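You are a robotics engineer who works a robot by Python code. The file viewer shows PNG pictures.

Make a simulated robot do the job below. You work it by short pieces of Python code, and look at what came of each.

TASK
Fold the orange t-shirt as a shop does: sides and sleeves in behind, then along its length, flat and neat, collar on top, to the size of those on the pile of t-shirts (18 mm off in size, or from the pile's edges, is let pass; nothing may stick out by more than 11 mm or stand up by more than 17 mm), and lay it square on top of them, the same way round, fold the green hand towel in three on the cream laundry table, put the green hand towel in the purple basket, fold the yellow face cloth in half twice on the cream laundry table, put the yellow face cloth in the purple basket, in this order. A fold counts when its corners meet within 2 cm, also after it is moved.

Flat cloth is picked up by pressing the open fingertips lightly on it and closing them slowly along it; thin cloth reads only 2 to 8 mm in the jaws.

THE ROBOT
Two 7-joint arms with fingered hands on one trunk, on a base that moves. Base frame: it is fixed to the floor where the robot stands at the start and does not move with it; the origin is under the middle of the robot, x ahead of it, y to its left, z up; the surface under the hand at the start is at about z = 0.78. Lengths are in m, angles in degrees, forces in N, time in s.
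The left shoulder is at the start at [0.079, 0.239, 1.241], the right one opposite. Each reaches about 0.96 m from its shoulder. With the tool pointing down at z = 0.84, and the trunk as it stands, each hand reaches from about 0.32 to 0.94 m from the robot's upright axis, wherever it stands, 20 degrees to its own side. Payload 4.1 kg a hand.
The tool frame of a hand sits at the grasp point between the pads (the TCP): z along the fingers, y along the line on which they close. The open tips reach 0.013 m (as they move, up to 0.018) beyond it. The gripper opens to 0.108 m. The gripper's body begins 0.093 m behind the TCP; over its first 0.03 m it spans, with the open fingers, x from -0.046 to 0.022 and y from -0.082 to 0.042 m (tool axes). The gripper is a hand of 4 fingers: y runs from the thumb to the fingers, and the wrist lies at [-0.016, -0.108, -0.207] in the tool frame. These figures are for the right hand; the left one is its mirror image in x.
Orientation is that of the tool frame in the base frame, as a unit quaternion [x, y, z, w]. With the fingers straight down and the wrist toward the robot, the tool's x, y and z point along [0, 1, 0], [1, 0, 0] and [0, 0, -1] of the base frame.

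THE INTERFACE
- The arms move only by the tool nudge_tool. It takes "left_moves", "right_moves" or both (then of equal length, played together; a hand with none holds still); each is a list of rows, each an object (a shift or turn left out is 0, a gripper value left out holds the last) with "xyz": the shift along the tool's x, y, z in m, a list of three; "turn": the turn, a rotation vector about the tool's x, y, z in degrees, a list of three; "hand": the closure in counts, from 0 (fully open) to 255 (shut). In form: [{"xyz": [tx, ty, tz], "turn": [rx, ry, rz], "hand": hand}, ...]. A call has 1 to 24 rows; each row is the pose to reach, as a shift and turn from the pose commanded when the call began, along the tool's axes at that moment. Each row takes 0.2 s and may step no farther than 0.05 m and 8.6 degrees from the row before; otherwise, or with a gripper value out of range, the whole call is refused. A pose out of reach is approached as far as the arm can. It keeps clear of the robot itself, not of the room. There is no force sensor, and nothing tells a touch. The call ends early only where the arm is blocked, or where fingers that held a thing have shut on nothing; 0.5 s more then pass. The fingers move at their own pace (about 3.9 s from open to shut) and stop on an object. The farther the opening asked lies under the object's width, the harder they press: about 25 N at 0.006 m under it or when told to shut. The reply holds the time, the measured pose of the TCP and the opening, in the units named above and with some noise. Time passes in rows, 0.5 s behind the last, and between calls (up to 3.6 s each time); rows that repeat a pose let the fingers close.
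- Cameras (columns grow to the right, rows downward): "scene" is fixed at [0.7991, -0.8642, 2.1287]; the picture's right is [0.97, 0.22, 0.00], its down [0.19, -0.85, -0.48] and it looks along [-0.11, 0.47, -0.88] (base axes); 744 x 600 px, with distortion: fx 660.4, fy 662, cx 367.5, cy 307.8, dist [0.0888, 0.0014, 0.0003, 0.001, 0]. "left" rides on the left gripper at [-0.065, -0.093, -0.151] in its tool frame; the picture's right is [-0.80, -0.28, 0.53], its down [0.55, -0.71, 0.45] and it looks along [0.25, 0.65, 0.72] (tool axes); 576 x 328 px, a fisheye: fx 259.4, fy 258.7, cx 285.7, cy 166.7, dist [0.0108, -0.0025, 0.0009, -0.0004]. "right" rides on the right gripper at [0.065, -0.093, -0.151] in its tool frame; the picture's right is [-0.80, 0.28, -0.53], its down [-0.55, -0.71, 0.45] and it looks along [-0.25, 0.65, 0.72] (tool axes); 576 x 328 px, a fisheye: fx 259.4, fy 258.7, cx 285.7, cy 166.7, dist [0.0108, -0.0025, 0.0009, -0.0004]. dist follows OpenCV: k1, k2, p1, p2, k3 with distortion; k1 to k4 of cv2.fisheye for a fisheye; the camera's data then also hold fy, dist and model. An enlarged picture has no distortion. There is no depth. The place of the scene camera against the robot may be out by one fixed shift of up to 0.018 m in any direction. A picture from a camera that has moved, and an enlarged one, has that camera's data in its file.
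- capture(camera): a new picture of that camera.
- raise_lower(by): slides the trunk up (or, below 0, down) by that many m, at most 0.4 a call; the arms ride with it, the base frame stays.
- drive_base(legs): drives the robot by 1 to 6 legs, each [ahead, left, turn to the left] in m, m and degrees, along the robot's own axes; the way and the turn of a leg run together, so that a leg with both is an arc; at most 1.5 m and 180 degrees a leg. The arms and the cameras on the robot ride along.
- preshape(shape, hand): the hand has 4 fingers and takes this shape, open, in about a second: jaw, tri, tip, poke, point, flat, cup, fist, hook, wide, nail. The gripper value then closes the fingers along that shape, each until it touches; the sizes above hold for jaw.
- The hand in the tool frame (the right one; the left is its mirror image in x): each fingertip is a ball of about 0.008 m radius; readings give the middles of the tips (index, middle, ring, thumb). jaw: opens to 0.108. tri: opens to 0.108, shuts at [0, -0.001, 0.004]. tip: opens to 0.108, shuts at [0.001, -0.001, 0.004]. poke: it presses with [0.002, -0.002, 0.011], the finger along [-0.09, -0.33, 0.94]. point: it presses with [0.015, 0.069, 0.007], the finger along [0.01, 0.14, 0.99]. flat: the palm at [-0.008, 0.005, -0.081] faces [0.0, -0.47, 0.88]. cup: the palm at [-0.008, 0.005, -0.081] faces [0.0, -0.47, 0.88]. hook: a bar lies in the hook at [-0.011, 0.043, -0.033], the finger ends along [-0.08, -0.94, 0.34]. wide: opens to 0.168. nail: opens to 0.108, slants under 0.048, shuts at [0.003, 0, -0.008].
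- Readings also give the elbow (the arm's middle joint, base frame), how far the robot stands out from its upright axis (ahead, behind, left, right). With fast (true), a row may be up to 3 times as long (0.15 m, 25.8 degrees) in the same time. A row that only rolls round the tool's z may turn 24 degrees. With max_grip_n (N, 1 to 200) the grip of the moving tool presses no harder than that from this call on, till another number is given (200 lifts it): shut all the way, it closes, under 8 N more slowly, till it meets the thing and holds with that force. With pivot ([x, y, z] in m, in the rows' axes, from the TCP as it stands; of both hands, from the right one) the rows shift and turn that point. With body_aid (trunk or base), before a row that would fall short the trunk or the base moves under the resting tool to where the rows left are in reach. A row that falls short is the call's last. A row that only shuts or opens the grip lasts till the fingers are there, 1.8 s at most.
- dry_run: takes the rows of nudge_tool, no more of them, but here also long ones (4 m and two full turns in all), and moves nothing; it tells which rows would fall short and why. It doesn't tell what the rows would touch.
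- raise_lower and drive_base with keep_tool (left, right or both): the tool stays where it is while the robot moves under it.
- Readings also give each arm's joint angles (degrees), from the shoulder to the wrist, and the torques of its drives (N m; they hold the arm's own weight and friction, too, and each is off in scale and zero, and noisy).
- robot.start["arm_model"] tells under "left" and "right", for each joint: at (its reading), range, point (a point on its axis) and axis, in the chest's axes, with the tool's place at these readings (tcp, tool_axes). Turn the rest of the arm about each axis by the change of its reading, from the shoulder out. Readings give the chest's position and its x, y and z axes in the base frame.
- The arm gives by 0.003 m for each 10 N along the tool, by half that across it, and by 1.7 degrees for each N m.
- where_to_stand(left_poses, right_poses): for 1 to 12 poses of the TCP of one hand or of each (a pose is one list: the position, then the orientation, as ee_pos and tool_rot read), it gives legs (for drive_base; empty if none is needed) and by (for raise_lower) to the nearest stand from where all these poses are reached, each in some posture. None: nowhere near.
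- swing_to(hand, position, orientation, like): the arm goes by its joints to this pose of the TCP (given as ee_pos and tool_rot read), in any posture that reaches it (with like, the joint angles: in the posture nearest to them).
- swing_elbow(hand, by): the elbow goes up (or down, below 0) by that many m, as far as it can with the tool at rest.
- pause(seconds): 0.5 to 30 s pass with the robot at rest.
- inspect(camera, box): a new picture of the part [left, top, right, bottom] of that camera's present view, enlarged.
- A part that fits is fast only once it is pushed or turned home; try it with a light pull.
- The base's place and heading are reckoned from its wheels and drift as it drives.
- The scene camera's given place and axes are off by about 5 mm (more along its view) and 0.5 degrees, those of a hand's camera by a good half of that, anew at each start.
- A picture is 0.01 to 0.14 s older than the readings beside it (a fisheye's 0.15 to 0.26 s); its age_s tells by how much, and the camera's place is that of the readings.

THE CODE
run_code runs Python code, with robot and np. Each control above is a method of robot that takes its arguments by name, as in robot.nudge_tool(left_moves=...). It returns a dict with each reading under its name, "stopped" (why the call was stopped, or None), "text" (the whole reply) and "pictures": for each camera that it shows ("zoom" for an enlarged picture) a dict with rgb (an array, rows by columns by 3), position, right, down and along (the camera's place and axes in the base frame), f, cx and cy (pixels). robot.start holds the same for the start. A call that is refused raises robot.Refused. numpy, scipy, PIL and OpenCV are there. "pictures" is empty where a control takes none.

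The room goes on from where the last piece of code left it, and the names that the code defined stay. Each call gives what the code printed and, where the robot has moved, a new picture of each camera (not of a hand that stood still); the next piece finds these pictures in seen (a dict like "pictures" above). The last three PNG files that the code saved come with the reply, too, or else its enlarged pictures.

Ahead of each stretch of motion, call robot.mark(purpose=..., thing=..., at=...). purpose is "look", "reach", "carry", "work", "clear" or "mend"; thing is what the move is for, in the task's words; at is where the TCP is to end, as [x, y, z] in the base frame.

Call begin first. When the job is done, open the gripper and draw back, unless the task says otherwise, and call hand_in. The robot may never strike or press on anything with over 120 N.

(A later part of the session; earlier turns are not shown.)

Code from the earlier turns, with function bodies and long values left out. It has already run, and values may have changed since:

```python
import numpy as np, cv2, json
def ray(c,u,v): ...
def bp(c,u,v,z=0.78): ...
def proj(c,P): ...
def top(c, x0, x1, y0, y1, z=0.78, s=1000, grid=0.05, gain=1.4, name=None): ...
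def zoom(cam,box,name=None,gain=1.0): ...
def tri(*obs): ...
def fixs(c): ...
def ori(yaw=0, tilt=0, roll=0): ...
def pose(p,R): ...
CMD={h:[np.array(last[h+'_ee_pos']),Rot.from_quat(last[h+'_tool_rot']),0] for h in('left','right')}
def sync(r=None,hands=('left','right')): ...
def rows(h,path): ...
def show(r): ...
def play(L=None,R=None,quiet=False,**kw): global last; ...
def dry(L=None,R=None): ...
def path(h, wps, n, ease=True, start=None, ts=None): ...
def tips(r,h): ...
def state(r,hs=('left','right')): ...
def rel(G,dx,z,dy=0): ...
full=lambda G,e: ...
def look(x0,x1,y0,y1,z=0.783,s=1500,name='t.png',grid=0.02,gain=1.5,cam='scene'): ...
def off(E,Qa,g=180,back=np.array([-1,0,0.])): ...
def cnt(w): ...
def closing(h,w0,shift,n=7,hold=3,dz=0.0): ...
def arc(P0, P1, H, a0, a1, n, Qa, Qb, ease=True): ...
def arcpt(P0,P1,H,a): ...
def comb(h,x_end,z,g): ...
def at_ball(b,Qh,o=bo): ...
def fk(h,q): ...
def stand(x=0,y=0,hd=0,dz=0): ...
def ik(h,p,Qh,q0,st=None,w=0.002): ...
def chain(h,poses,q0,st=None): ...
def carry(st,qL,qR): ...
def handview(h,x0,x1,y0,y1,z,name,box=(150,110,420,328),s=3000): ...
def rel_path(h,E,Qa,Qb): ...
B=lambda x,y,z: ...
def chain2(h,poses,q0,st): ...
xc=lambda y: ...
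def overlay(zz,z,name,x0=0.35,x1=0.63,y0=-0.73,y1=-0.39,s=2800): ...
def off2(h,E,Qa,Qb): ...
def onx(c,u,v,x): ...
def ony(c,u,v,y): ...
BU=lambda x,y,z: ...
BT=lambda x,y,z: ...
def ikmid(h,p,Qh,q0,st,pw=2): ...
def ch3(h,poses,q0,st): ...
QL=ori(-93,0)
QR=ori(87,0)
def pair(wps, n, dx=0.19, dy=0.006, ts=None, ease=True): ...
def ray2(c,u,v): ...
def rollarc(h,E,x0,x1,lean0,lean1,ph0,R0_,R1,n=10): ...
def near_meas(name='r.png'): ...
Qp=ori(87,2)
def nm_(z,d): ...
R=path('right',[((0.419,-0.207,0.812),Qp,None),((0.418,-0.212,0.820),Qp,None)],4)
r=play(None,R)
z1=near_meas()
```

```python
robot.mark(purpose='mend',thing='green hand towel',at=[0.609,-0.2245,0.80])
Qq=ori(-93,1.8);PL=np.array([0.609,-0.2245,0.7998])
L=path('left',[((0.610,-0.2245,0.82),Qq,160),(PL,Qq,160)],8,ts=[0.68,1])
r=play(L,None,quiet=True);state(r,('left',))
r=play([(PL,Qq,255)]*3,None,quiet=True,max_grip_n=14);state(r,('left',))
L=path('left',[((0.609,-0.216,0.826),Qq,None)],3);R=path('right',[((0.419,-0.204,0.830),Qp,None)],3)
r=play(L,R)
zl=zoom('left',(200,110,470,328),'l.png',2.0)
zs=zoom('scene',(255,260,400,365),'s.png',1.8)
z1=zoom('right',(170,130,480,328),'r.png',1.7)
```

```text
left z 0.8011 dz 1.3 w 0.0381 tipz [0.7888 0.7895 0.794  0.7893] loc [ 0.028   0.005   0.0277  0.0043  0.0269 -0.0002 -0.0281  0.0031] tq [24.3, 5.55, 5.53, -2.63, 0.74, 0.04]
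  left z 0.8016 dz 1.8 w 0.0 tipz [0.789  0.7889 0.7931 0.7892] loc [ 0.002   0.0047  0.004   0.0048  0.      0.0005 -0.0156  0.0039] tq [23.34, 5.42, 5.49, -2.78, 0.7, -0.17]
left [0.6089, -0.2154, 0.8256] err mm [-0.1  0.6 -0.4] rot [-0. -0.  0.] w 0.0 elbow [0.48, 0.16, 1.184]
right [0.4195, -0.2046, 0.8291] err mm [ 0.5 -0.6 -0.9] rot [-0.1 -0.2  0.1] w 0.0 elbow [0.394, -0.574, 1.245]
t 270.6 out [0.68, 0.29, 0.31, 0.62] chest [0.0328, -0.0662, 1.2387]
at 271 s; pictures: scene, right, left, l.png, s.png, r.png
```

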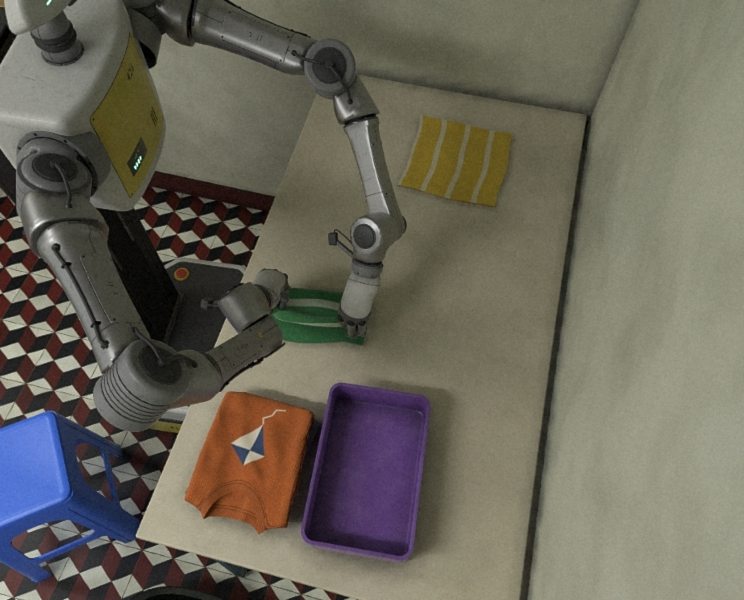

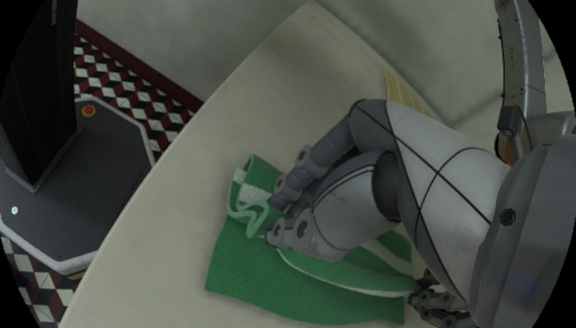

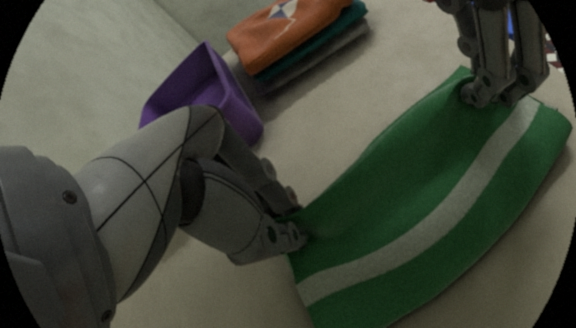

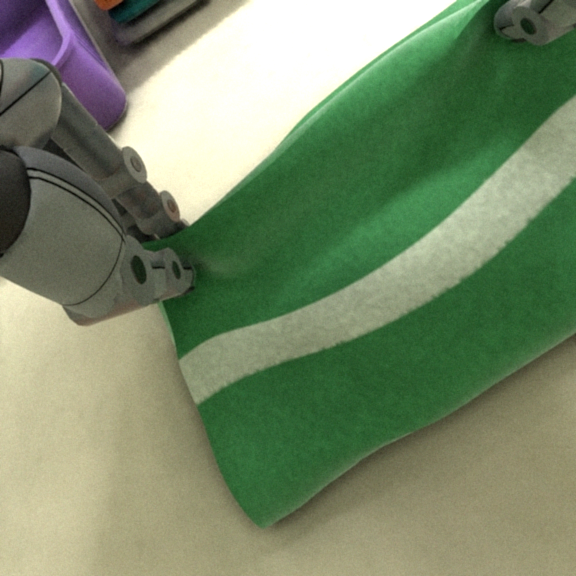

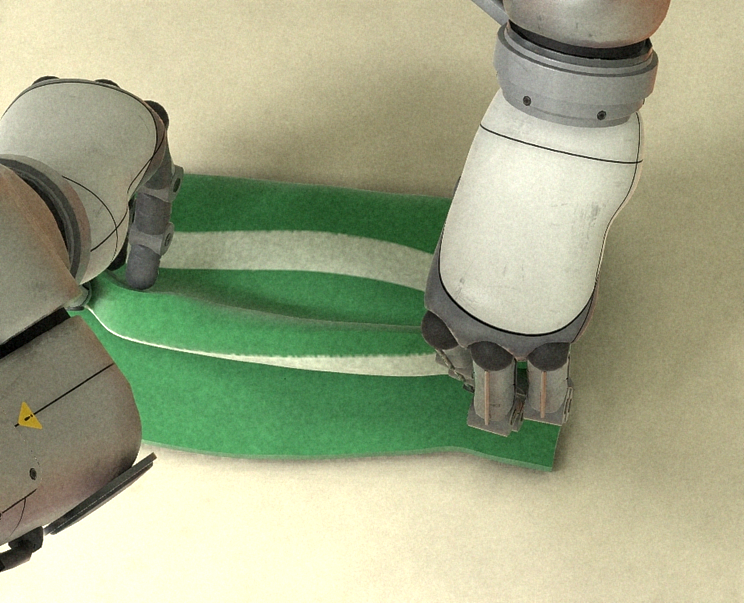

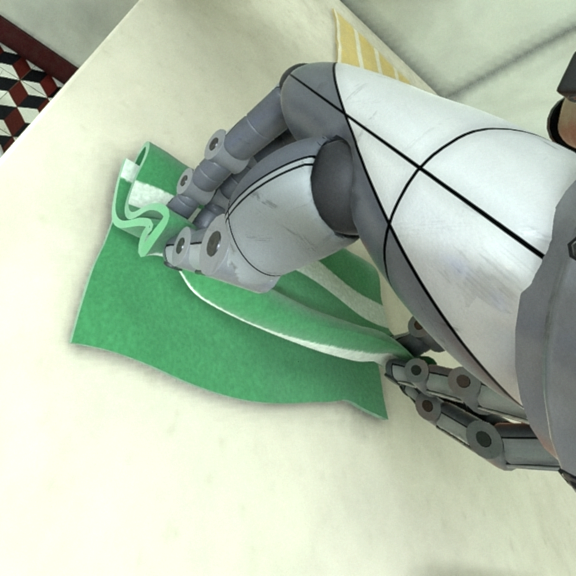

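```python
robot.mark(purpose='mend',thing='green hand towel',at=[0.421,0.005,0.812])
ts=[0.25,0.47,0.75,1]
L=path('left',[((0.610,-0.168,0.872),ori(-93,1),None),((0.611,-0.105,0.890),QL,None),((0.613,-0.040,0.856),QL,None),((0.614,0.004,0.812),QL,None)],13,ts=ts)
R=path('right',[((0.420,-0.170,0.872),ori(87,1),None),((0.421,-0.115,0.888),QR,None),((0.422,-0.045,0.854),QR,None),((0.423,0.006,0.812),QR,None)],13,ts=ts)
r=play(L,R,quiet=True)
robot.mark(purpose='clear',thing='green hand towel',at=[0.425,-0.05,0.85])
PL=CMD['left'][0].copy();PR=CMD['right'][0].copy();g=166
L=[(PL,QL,g)]*3;R=[(PR,QR,g)]*3
L+=path('left',[(PL+[0,-0.002,0.034],QL,None),((0.614,-0.05,0.852),QL,None)],6,start=(PL,QL,g))
R+=path('right',[(PR+[0,-0.002,0.034],QR,None),((0.424,-0.05,0.852),QR,None)],6,start=(PR,QR,g))
r=play(L,R)
zl=handview('left',0.36,0.70,-0.27,0.06,0.785,'l.png',box=(200,30,576,328),s=2500)
zr=handview('right',0.36,0.70,-0.27,0.06,0.785,'r.png',box=(80,100,500,328),s=2500)
zz=look(0.34,0.72,-0.30,0.08,0.785,2000,'a.png')
```

```text
left [0.6148, -0.0498, 0.8525] err mm [0.8 0.2 0.5] rot [-0.1  0.1  0. ] w 0.0381 elbow [0.465, 0.299, 1.222]
right [0.4243, -0.0502, 0.8517] err mm [ 0.3 -0.2 -0.3] rot [0.  0.1 0. ] w 0.0384 elbow [0.345, -0.471, 0.981]
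t 278.3 out [0.69, 0.29, 0.42, 0.51] chest [0.0325, -0.0641, 1.2397]
at 278 s; pictures: scene, right, left, l.png, r.png, a.png
```

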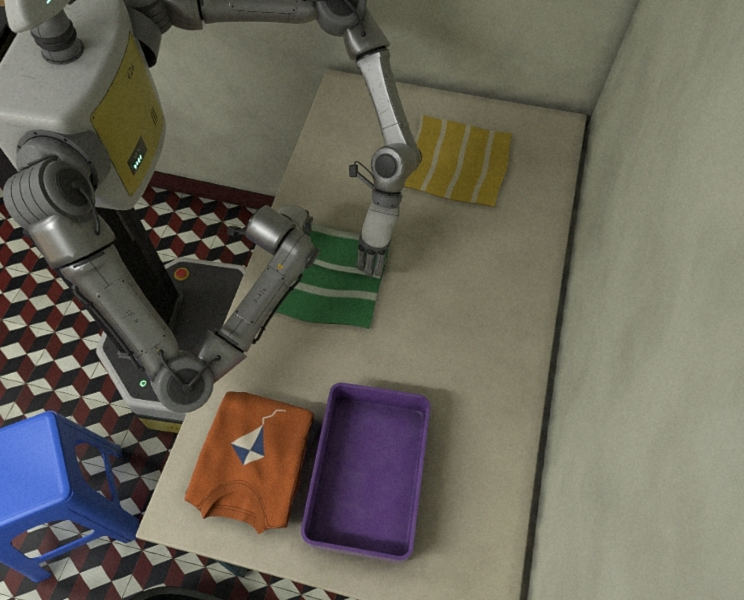

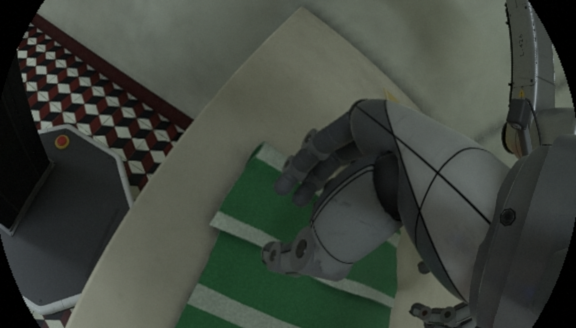

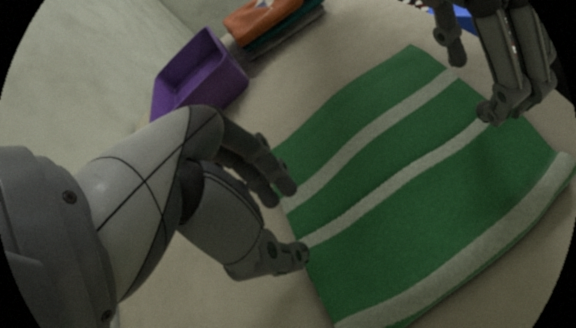

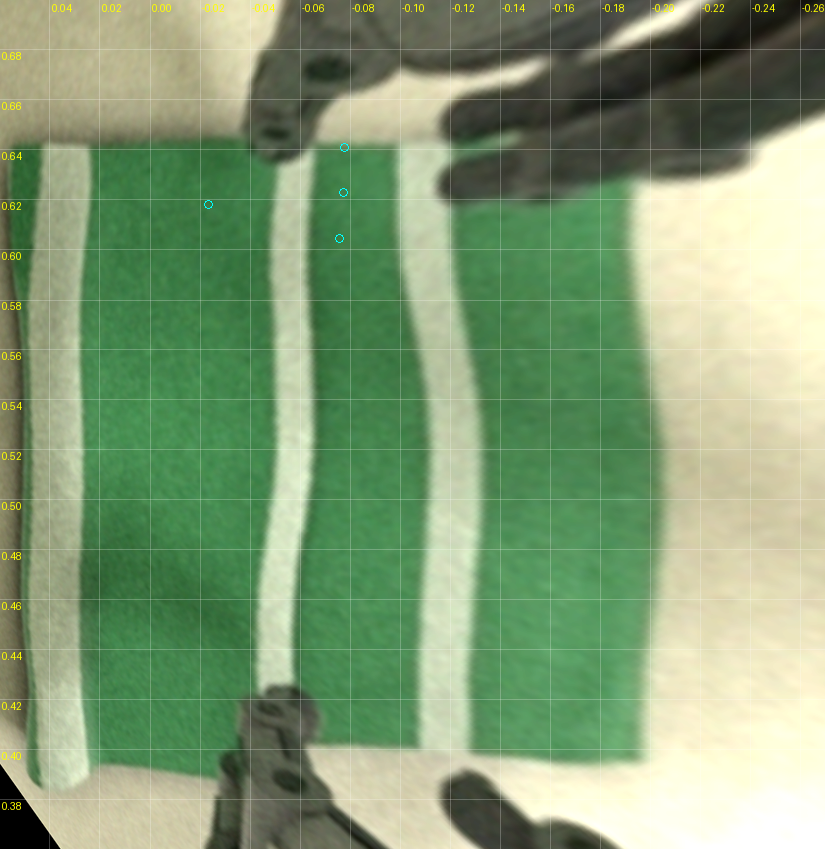

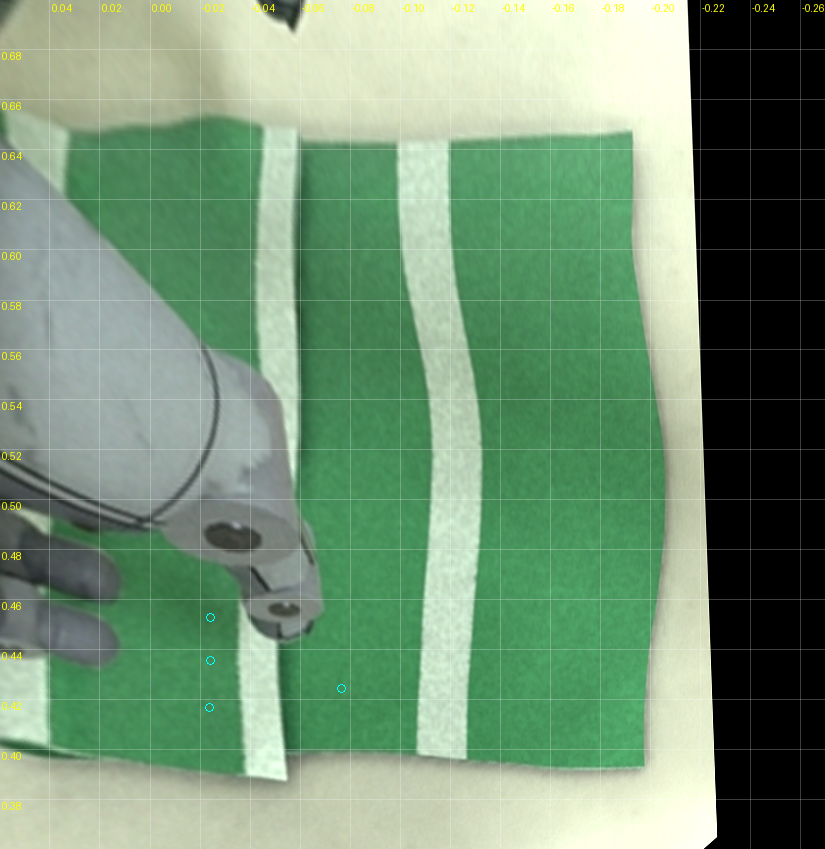

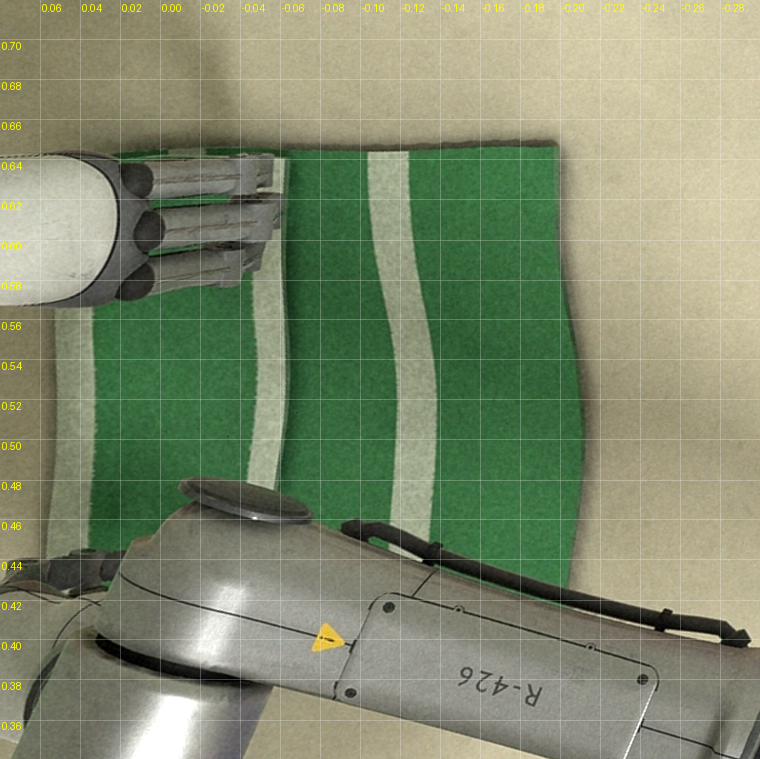

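```python
robot.mark(purpose='reach',thing='green hand towel',at=[0.425,-0.0715,0.793])
Ql=ori(-93,0.5);Qr=ori(87,3.0)
# tip distance ~ 0.017+0.109*(255-c)/255 (about)
cL0,cR0,c1=230,200,143
L=path('left',[((0.615,-0.080,0.825),Ql,cL0),((0.615,-0.086,0.803),Ql,cL0),((0.615,-0.086,0.7930),Ql,cL0)],7,ts=[0.5,0.8,1])
R=path('right',[((0.425,-0.080,0.825),Qr,cR0),((0.425,-0.086,0.803),Qr,cR0),((0.425,-0.086,0.7930),Qr,cR0)],7,ts=[0.5,0.8,1])
r=play(L,R,quiet=True);state(r);print(tips(r,'left'));print(tips(r,'right'))
zl=zoom('left',(200,110,470,328),'l.png',2.0)
z1=zoom('right',(170,130,400,328),'r.png',1.7)
```

```text
left z 0.7952 dz 2.2 w 0.0106 tipz [0.784  0.7831 0.7871 0.7853] loc [ 0.0087  0.0033  0.0112  0.0042  0.0099  0.0002 -0.011   0.0018] tq [24.2, 6.95, 6.34, -2.07, 0.75, 0.09]
  right z 0.7952 dz 2.2 w 0.0243 tipz [0.7836 0.7839 0.7869 0.7842] loc [ 0.0174  0.0044  0.019   0.0043  0.0201  0.0014 -0.0181  0.0021] tq [13.95, 7.06, 6.27, 3.76, 0.57, -0.13]
[[ 0.6075 -0.0947  0.792 ]
 [ 0.6251 -0.0981  0.7911]
 [ 0.6428 -0.0977  0.7951]
 [ 0.6154 -0.0754  0.7933]]
[[ 0.4171 -0.0688  0.7916]
 [ 0.436  -0.0681  0.7919]
 [ 0.4548 -0.0681  0.7949]
 [ 0.4248 -0.1048  0.7922]]
at 280 s; pictures: scene, right, left, l.png, r.png
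```

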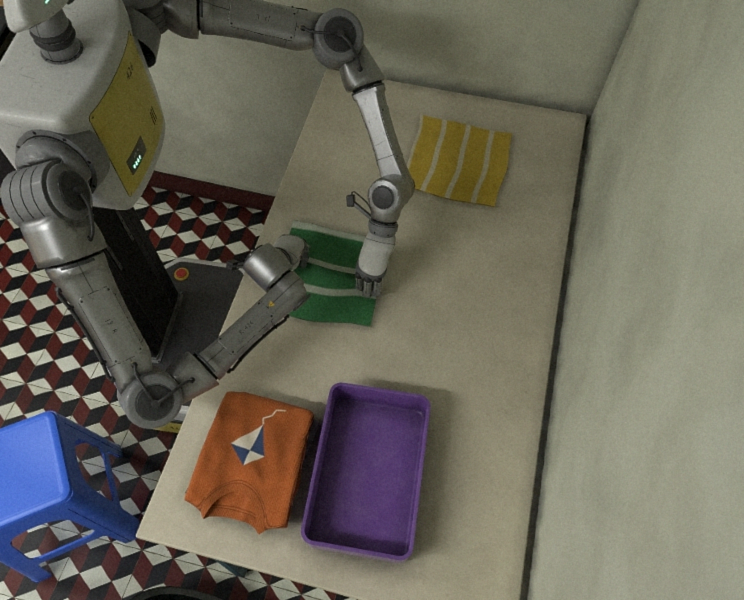

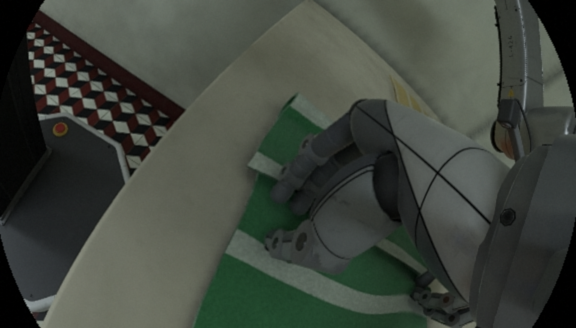

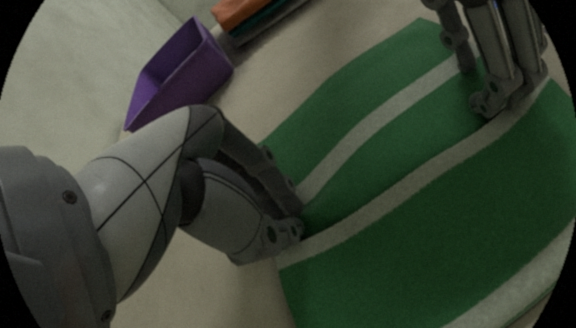

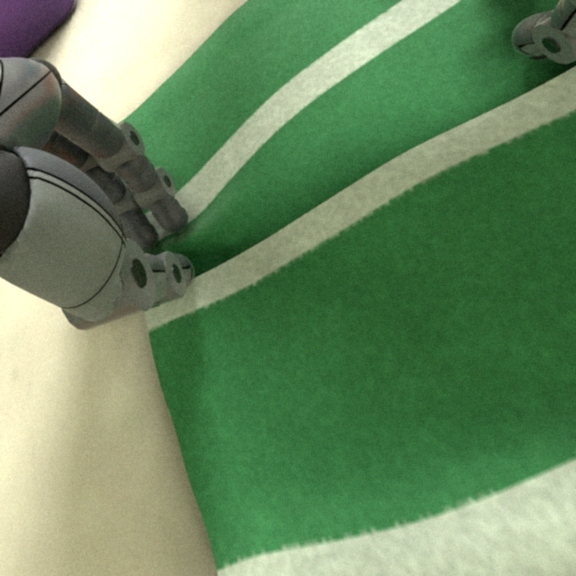

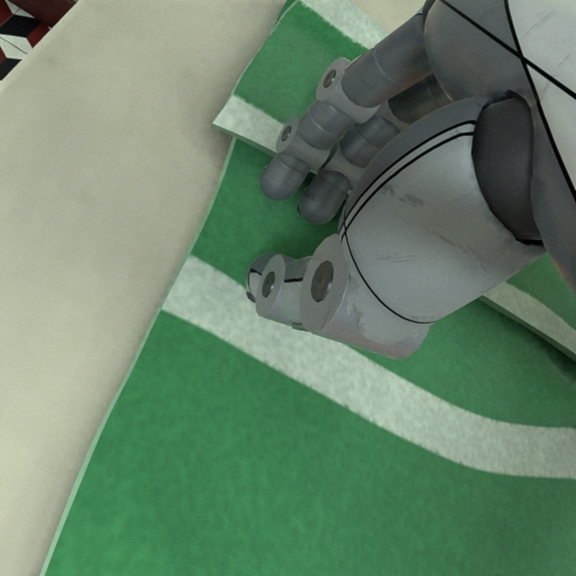

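```python
L=path('left',[((0.615,-0.0635,0.7930),Ql,132)],9,ease=False)
R=path('right',[((0.425,-0.071,0.7932),Qr,132)],9,ease=False)
r=play(L,R);state(r);print(tips(r,'left'));print(tips(r,'right'))
zl=handview('left',0.36,0.70,-0.22,0.08,0.785,'l.png',box=(200,0,576,328),s=2500)
zr=handview('right',0.36,0.70,-0.22,0.08,0.785,'r.png',box=(80,70,500,328),s=2500)
z1=zoom('right',(170,80,400,328),'r2.png',1.7)
```

```text
left [0.6155, -0.064, 0.7953] err mm [ 0.5 -0.5  2.3] rot [-0.1 -0.   0. ] w 0.0582 elbow [0.463, 0.279, 1.172]
right [0.4251, -0.0716, 0.796] err mm [ 0.1 -0.6  2.8] rot [-0.5 -0.4  0.1] w 0.0547 elbow [0.304, -0.495, 0.968]
t 282.7 out [0.68, 0.29, 0.4, 0.53] chest [0.0313, -0.0646, 1.2401]
  left z 0.7953 dz 2.3 w 0.0582 tipz [0.7839 0.7838 0.787  0.7849] loc [ 0.037   0.0038  0.0381  0.0039  0.0317  0.0006 -0.0369  0.002 ] tq [24.46, 6.86, 6.04, -1.54, 0.7, 0.15]
  right z 0.796 dz 2.8 w 0.0547 tipz [0.7847 0.7849 0.79   0.783 ] loc [ 0.0321  0.0047  0.033   0.0046  0.0331 -0.0003 -0.0391  0.0033] tq [13.75, 6.74, 6.16, 3.92, 0.63, -0.57]
[[ 0.6055 -0.1006  0.7919]
 [ 0.6223 -0.1025  0.7918]
 [ 0.642  -0.0971  0.795 ]
 [ 0.6208 -0.0273  0.7929]]
[[ 0.4185 -0.0389  0.7927]
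 [ 0.4373 -0.039   0.7929]
 [ 0.4549 -0.04    0.798 ]
 [ 0.4271 -0.1107  0.791 ]]
at 284 s; pictures: scene, right, left, l.png, r.png, r2.png
```

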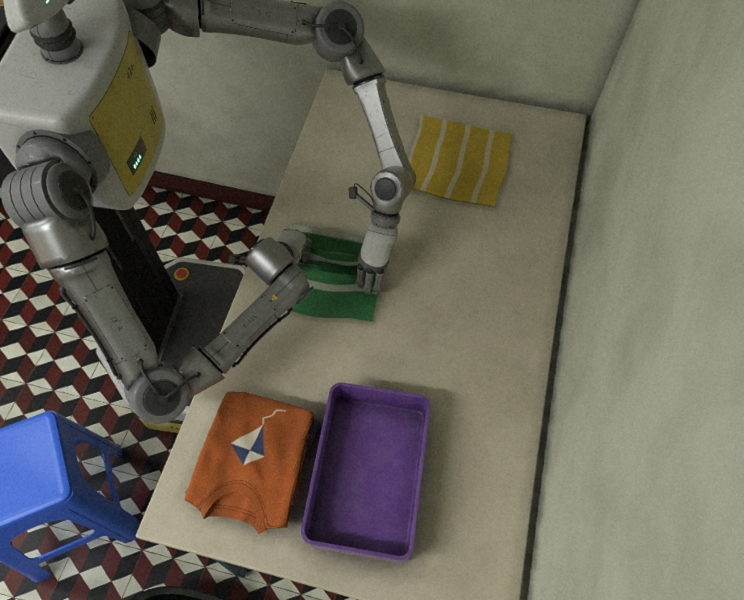

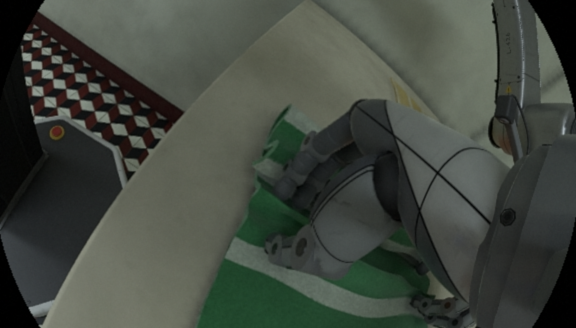

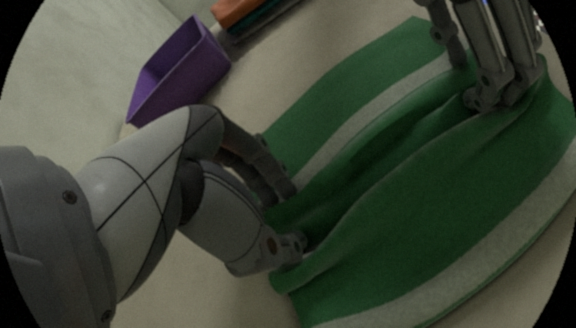

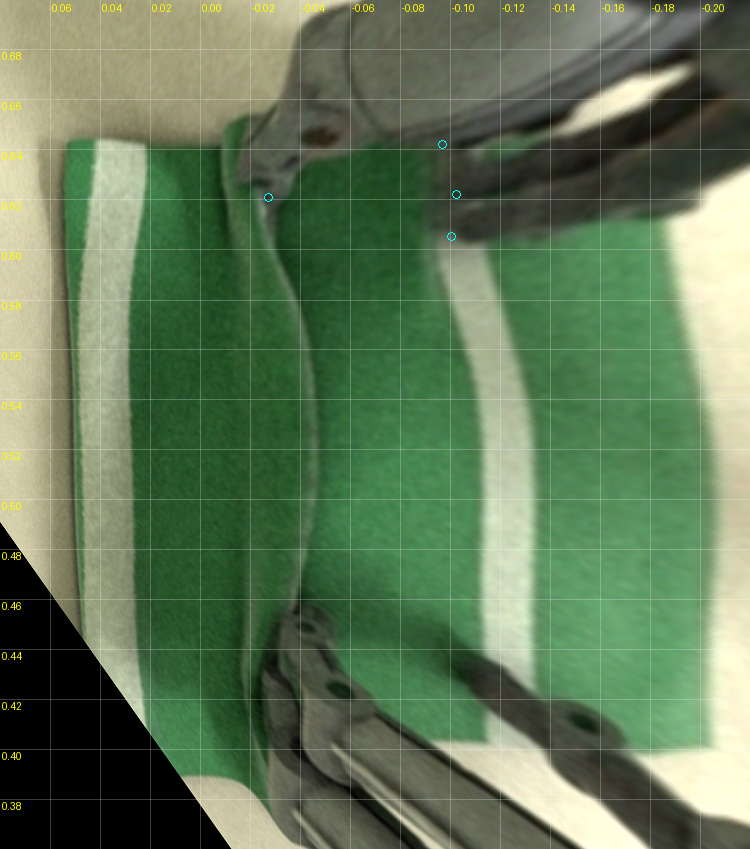

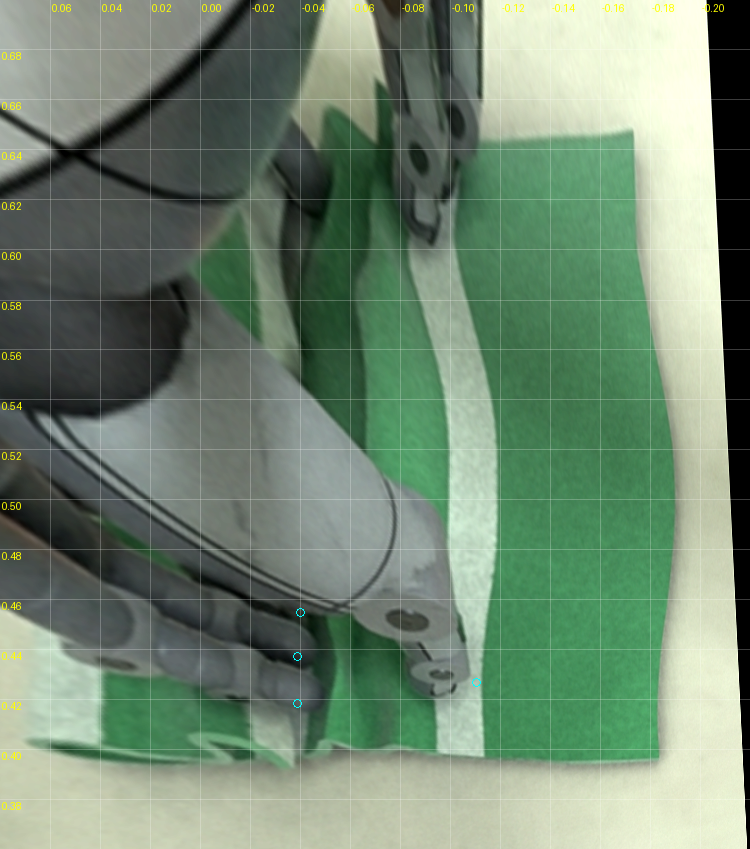

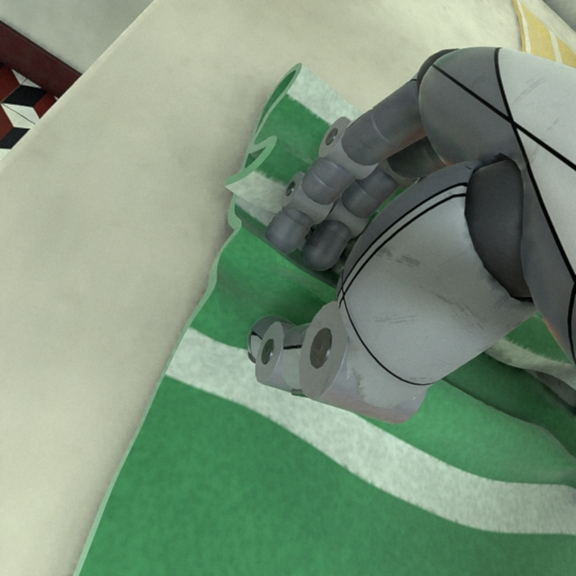

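```python
zl=handview('left',0.36,0.70,-0.22,0.08,0.785,'l.png',box=(200,0,576,328),s=2500)
zr=handview('right',0.36,0.70,-0.22,0.08,0.785,'r.png',box=(80,70,500,328),s=2500)
zs=zoom('scene',(280,215,400,335),'s.png',1.8)
r=robot.capture(camera='right');print({k:r[k] for k in r if 'finger' in k or 'ee_pos' in k or 'width' in k})
```

```text
{}
at 284 s; pictures: l.png, r.png, s.png
```

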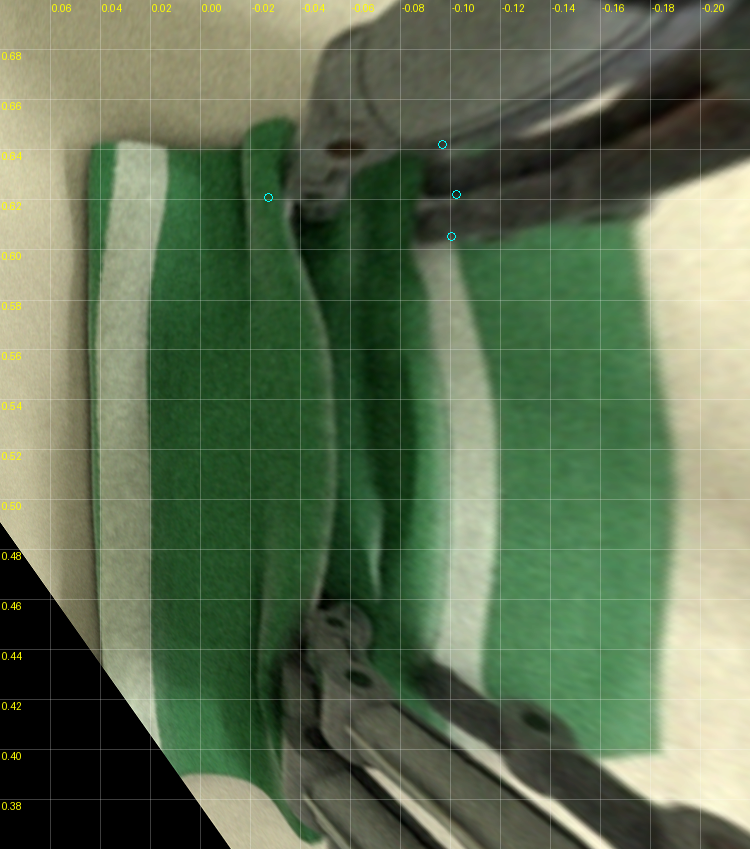

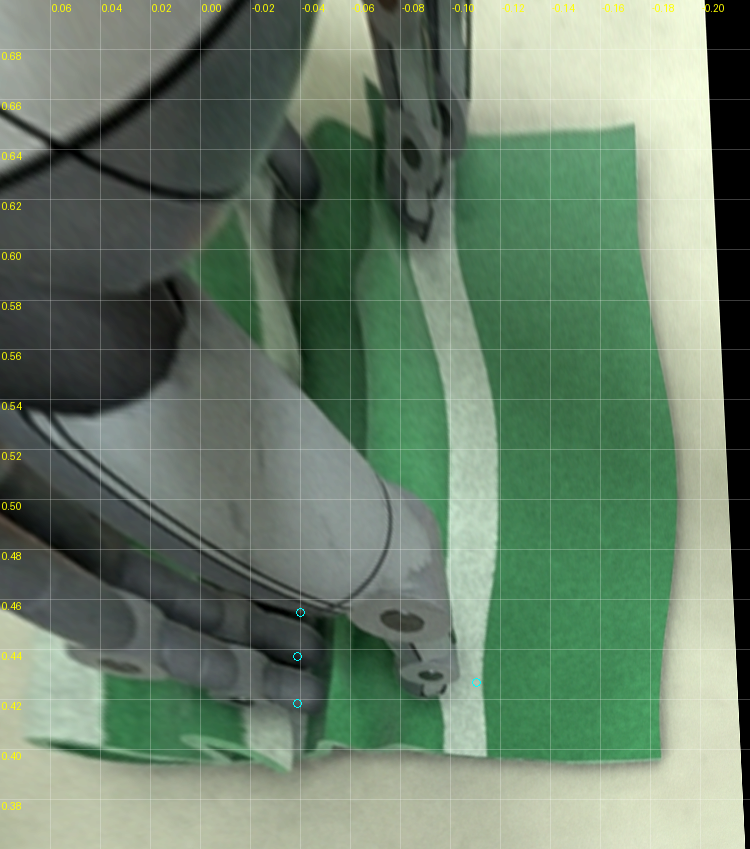

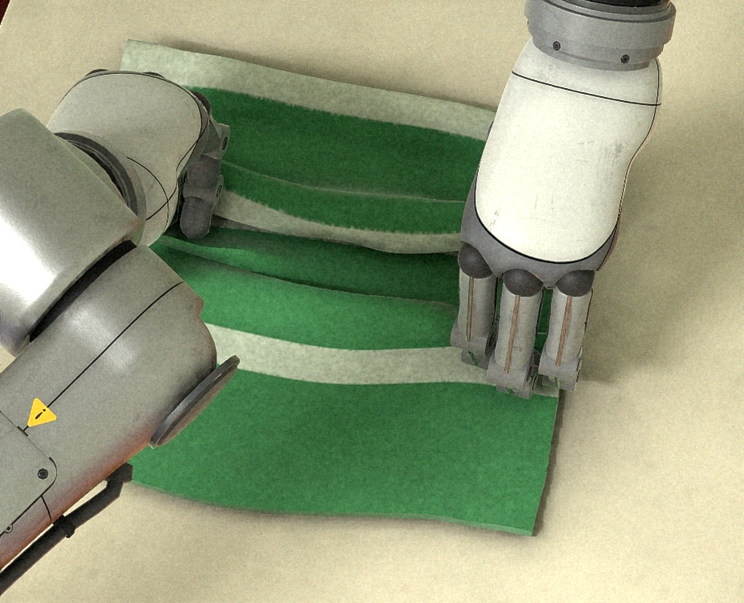

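```python
PL=CMD['left'][0].copy();PR=CMD['right'][0].copy();PL[2]=0.7925;PR[2]=0.7925
r=play([(PL,Ql,255)]*3,[(PR,ori(87,1.5),255)]*3,quiet=True,max_grip_n=14);state(r)
robot.mark(purpose='work',thing='green hand towel',at=[0.425,-0.075,0.85])
L=path('left',[((0.615,-0.070,0.850),QL,None)],4);R=path('right',[((0.425,-0.075,0.850),QR,None)],4)
r=play(L,R);state(r);print(tips(r,'left'));print(tips(r,'right'))
zl=zoom('left',(200,60,576,328),'l.png',2.0)
z1=zoom('right',(170,110,400,328),'r.png',1.7)
zs=zoom('scene',(280,205,410,335),'s.png',1.8)
```

```text
left z 0.7942 dz 1.7 w 0.0208 tipz [0.7834 0.7849 0.7862 0.786 ] loc [ 0.0148  0.003   0.016   0.0014  0.0147  0.0001 -0.006   0.0001] tq [25.44, 7.71, 6.34, -2.53, 0.67, -0.26]
  right z 0.7938 dz 1.3 w 0.0182 tipz [0.7829 0.7838 0.7858 0.7854] loc [ 0.0108  0.0032  0.0144  0.0025  0.0131  0.0005 -0.0081  0.0002] tq [14.45, 6.35, 6.87, 4.4, 0.98, -0.11]
left [0.6152, -0.0698, 0.8504] err mm [0.2 0.2 0.4] rot [0.  0.1 0. ] w 0.0122 elbow [0.47, 0.282, 1.22]
right [0.4253, -0.0761, 0.8493] err mm [ 0.3 -1.1 -0.7] rot [-0.3  0.   0. ] w 0.007 elbow [0.332, -0.493, 0.987]
t 286.1 out [0.69, 0.29, 0.4, 0.53] chest [0.0325, -0.0646, 1.2399]
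  left z 0.8504 dz 0.4 w 0.0122 tipz [0.8386 0.8392 0.842  0.8414] loc [ 0.0136  0.0038  0.0127  0.0032  0.0095  0.0003 -0.0064  0.001 ] tq [26.7, 8.46, 8.06, -2.23, 1.14, -0.11]
  right z 0.8493 dz -0.7 w 0.007 tipz [0.8363 0.8369 0.841  0.8407] loc [ 0.0094  0.0049  0.0118  0.0043  0.0057  0.0003 -0.0086  0.0007] tq [17.36, 5.45, 8.93, 4.97, 1.29, -1.02]
[[ 0.6059 -0.0829  0.8466]
 [ 0.625  -0.083   0.8472]
 [ 0.6422 -0.0807  0.85  ]
 [ 0.6132 -0.0633  0.8494]]
[[ 0.4165 -0.0663  0.8443]
 [ 0.4353 -0.0648  0.8449]
 [ 0.4539 -0.0719  0.849 ]
 [ 0.4237 -0.0846  0.8487]]
at 286 s; pictures: scene, right, left, l.png, r.png, s.png
```

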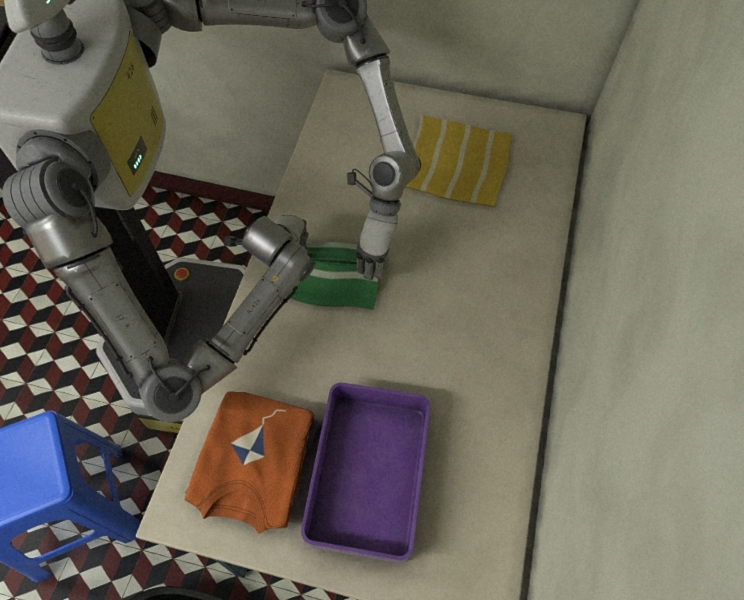

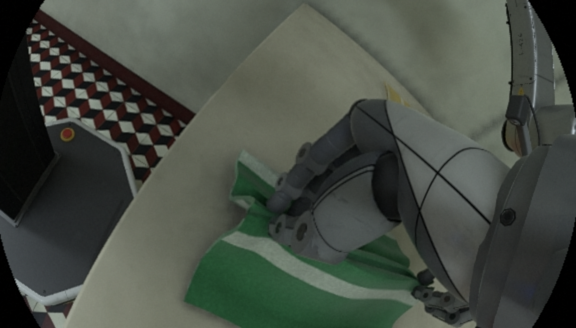

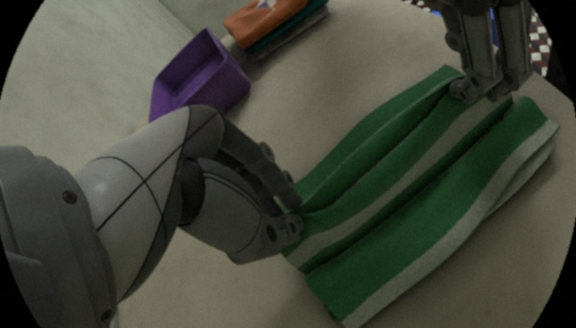

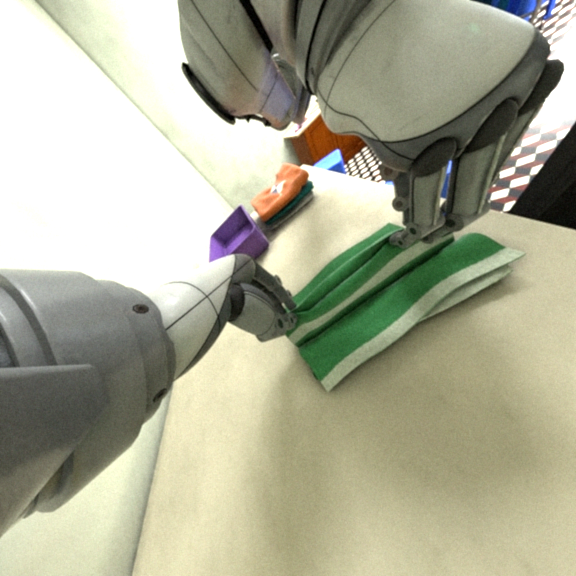

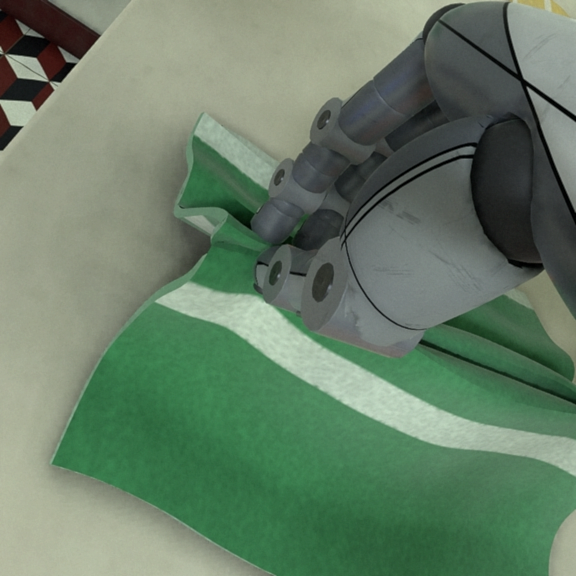

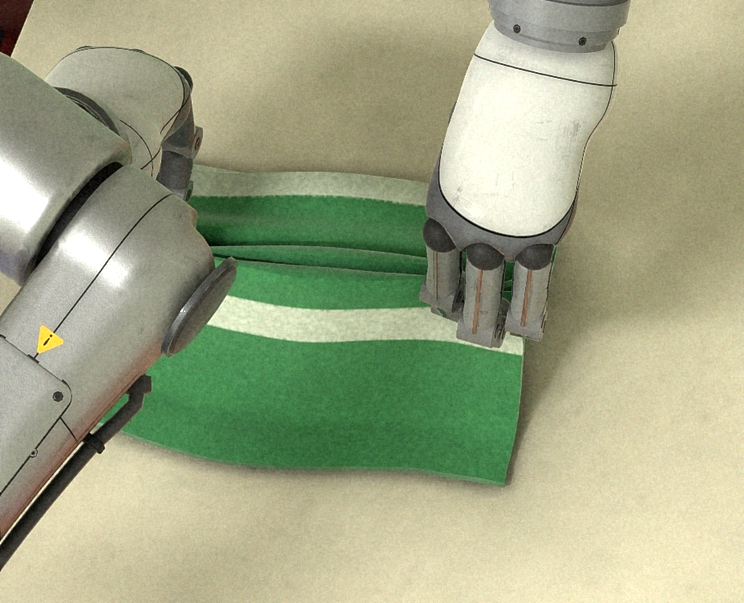

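```python
z1=zoom('right',(235,180,315,260),'r.png',2.0)
zl=zoom('left',(265,170,365,270),'l.png',2.6)
zl2=zoom('left',(410,45,530,150),'l2.png',2.6)
```

```text
at 286 s; pictures: r.png, l.png, l2.png
```

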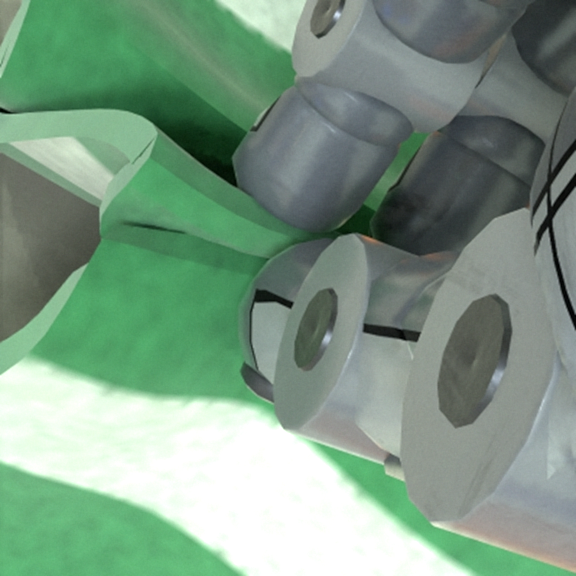

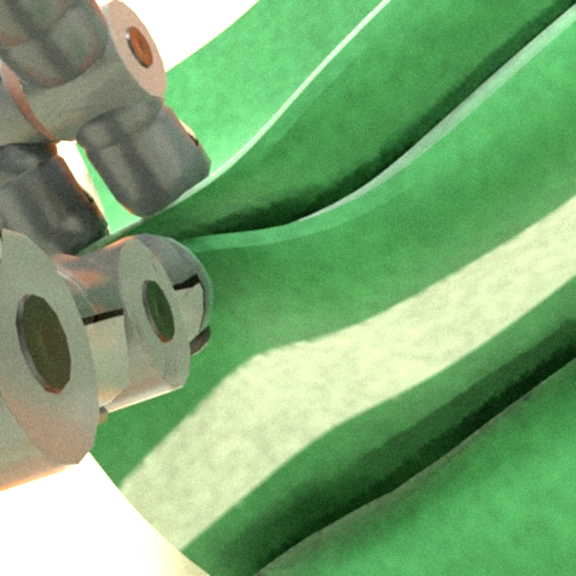

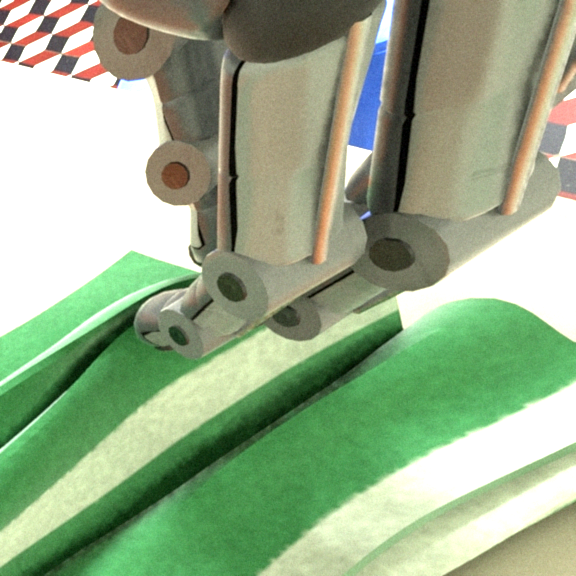

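```python
robot.mark(purpose='mend',thing='green hand towel',at=[0.425,-0.08,0.808])
PL=np.array([0.615,-0.074,0.808]);PR=np.array([0.425,-0.080,0.808])
L=path('left',[(PL,QL,None)],4)+[(PL,QL,150)]*2;R=path('right',[(PR,QR,None)],4)+[(PR,QR,150)]*2
r=play(L,R);state(r);print(tips(r,'left'));print(tips(r,'right'))
zl=zoom('left',(200,60,576,328),'l.png',2.0)
z1=zoom('right',(190,100,370,300),'r.png',1.7)
zs=zoom('scene',(280,205,410,335),'s.png',1.8)
```

```text
left [0.6159, -0.074, 0.8083] err mm [0.9 0.  0.3] rot [0.  0.1 0. ] w 0.0454 elbow [0.468, 0.271, 1.185]
right [0.4251, -0.0812, 0.8074] err mm [ 0.1 -1.2 -0.6] rot [-0.2  0.   0.1] w 0.0442 elbow [0.314, -0.497, 0.976]
t 288.5 out [0.69, 0.29, 0.39, 0.53] chest [0.0324, -0.0648, 1.2401]
  left z 0.8083 dz 0.3 w 0.0454 tipz [0.7967 0.7959 0.8005 0.7974] loc [ 0.0299  0.0036  0.0294  0.0044  0.0296 -0.0003 -0.0294  0.0029] tq [26.11, 8.04, 7.35, -1.83, 1.0, -0.01]
  right z 0.8074 dz -0.6 w 0.0442 tipz [0.7953 0.7957 0.7995 0.7965] loc [ 0.0301  0.004   0.0298  0.0036  0.0313 -0.0002 -0.0302  0.003 ] tq [17.43, 5.94, 9.02, 5.5, 1.21, -1.06]
[[ 0.6065 -0.1035  0.8047]
 [ 0.6249 -0.1039  0.8039]
 [ 0.6421 -0.105   0.8085]
 [ 0.6206 -0.0448  0.8054]]
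[[ 0.4185 -0.0507  0.8033]
 [ 0.4367 -0.052   0.8037]
 [ 0.4546 -0.0513  0.8075]
 [ 0.4275 -0.1116  0.8045]]
at 289 s; pictures: scene, right, left, l.png, r.png, s.png
```

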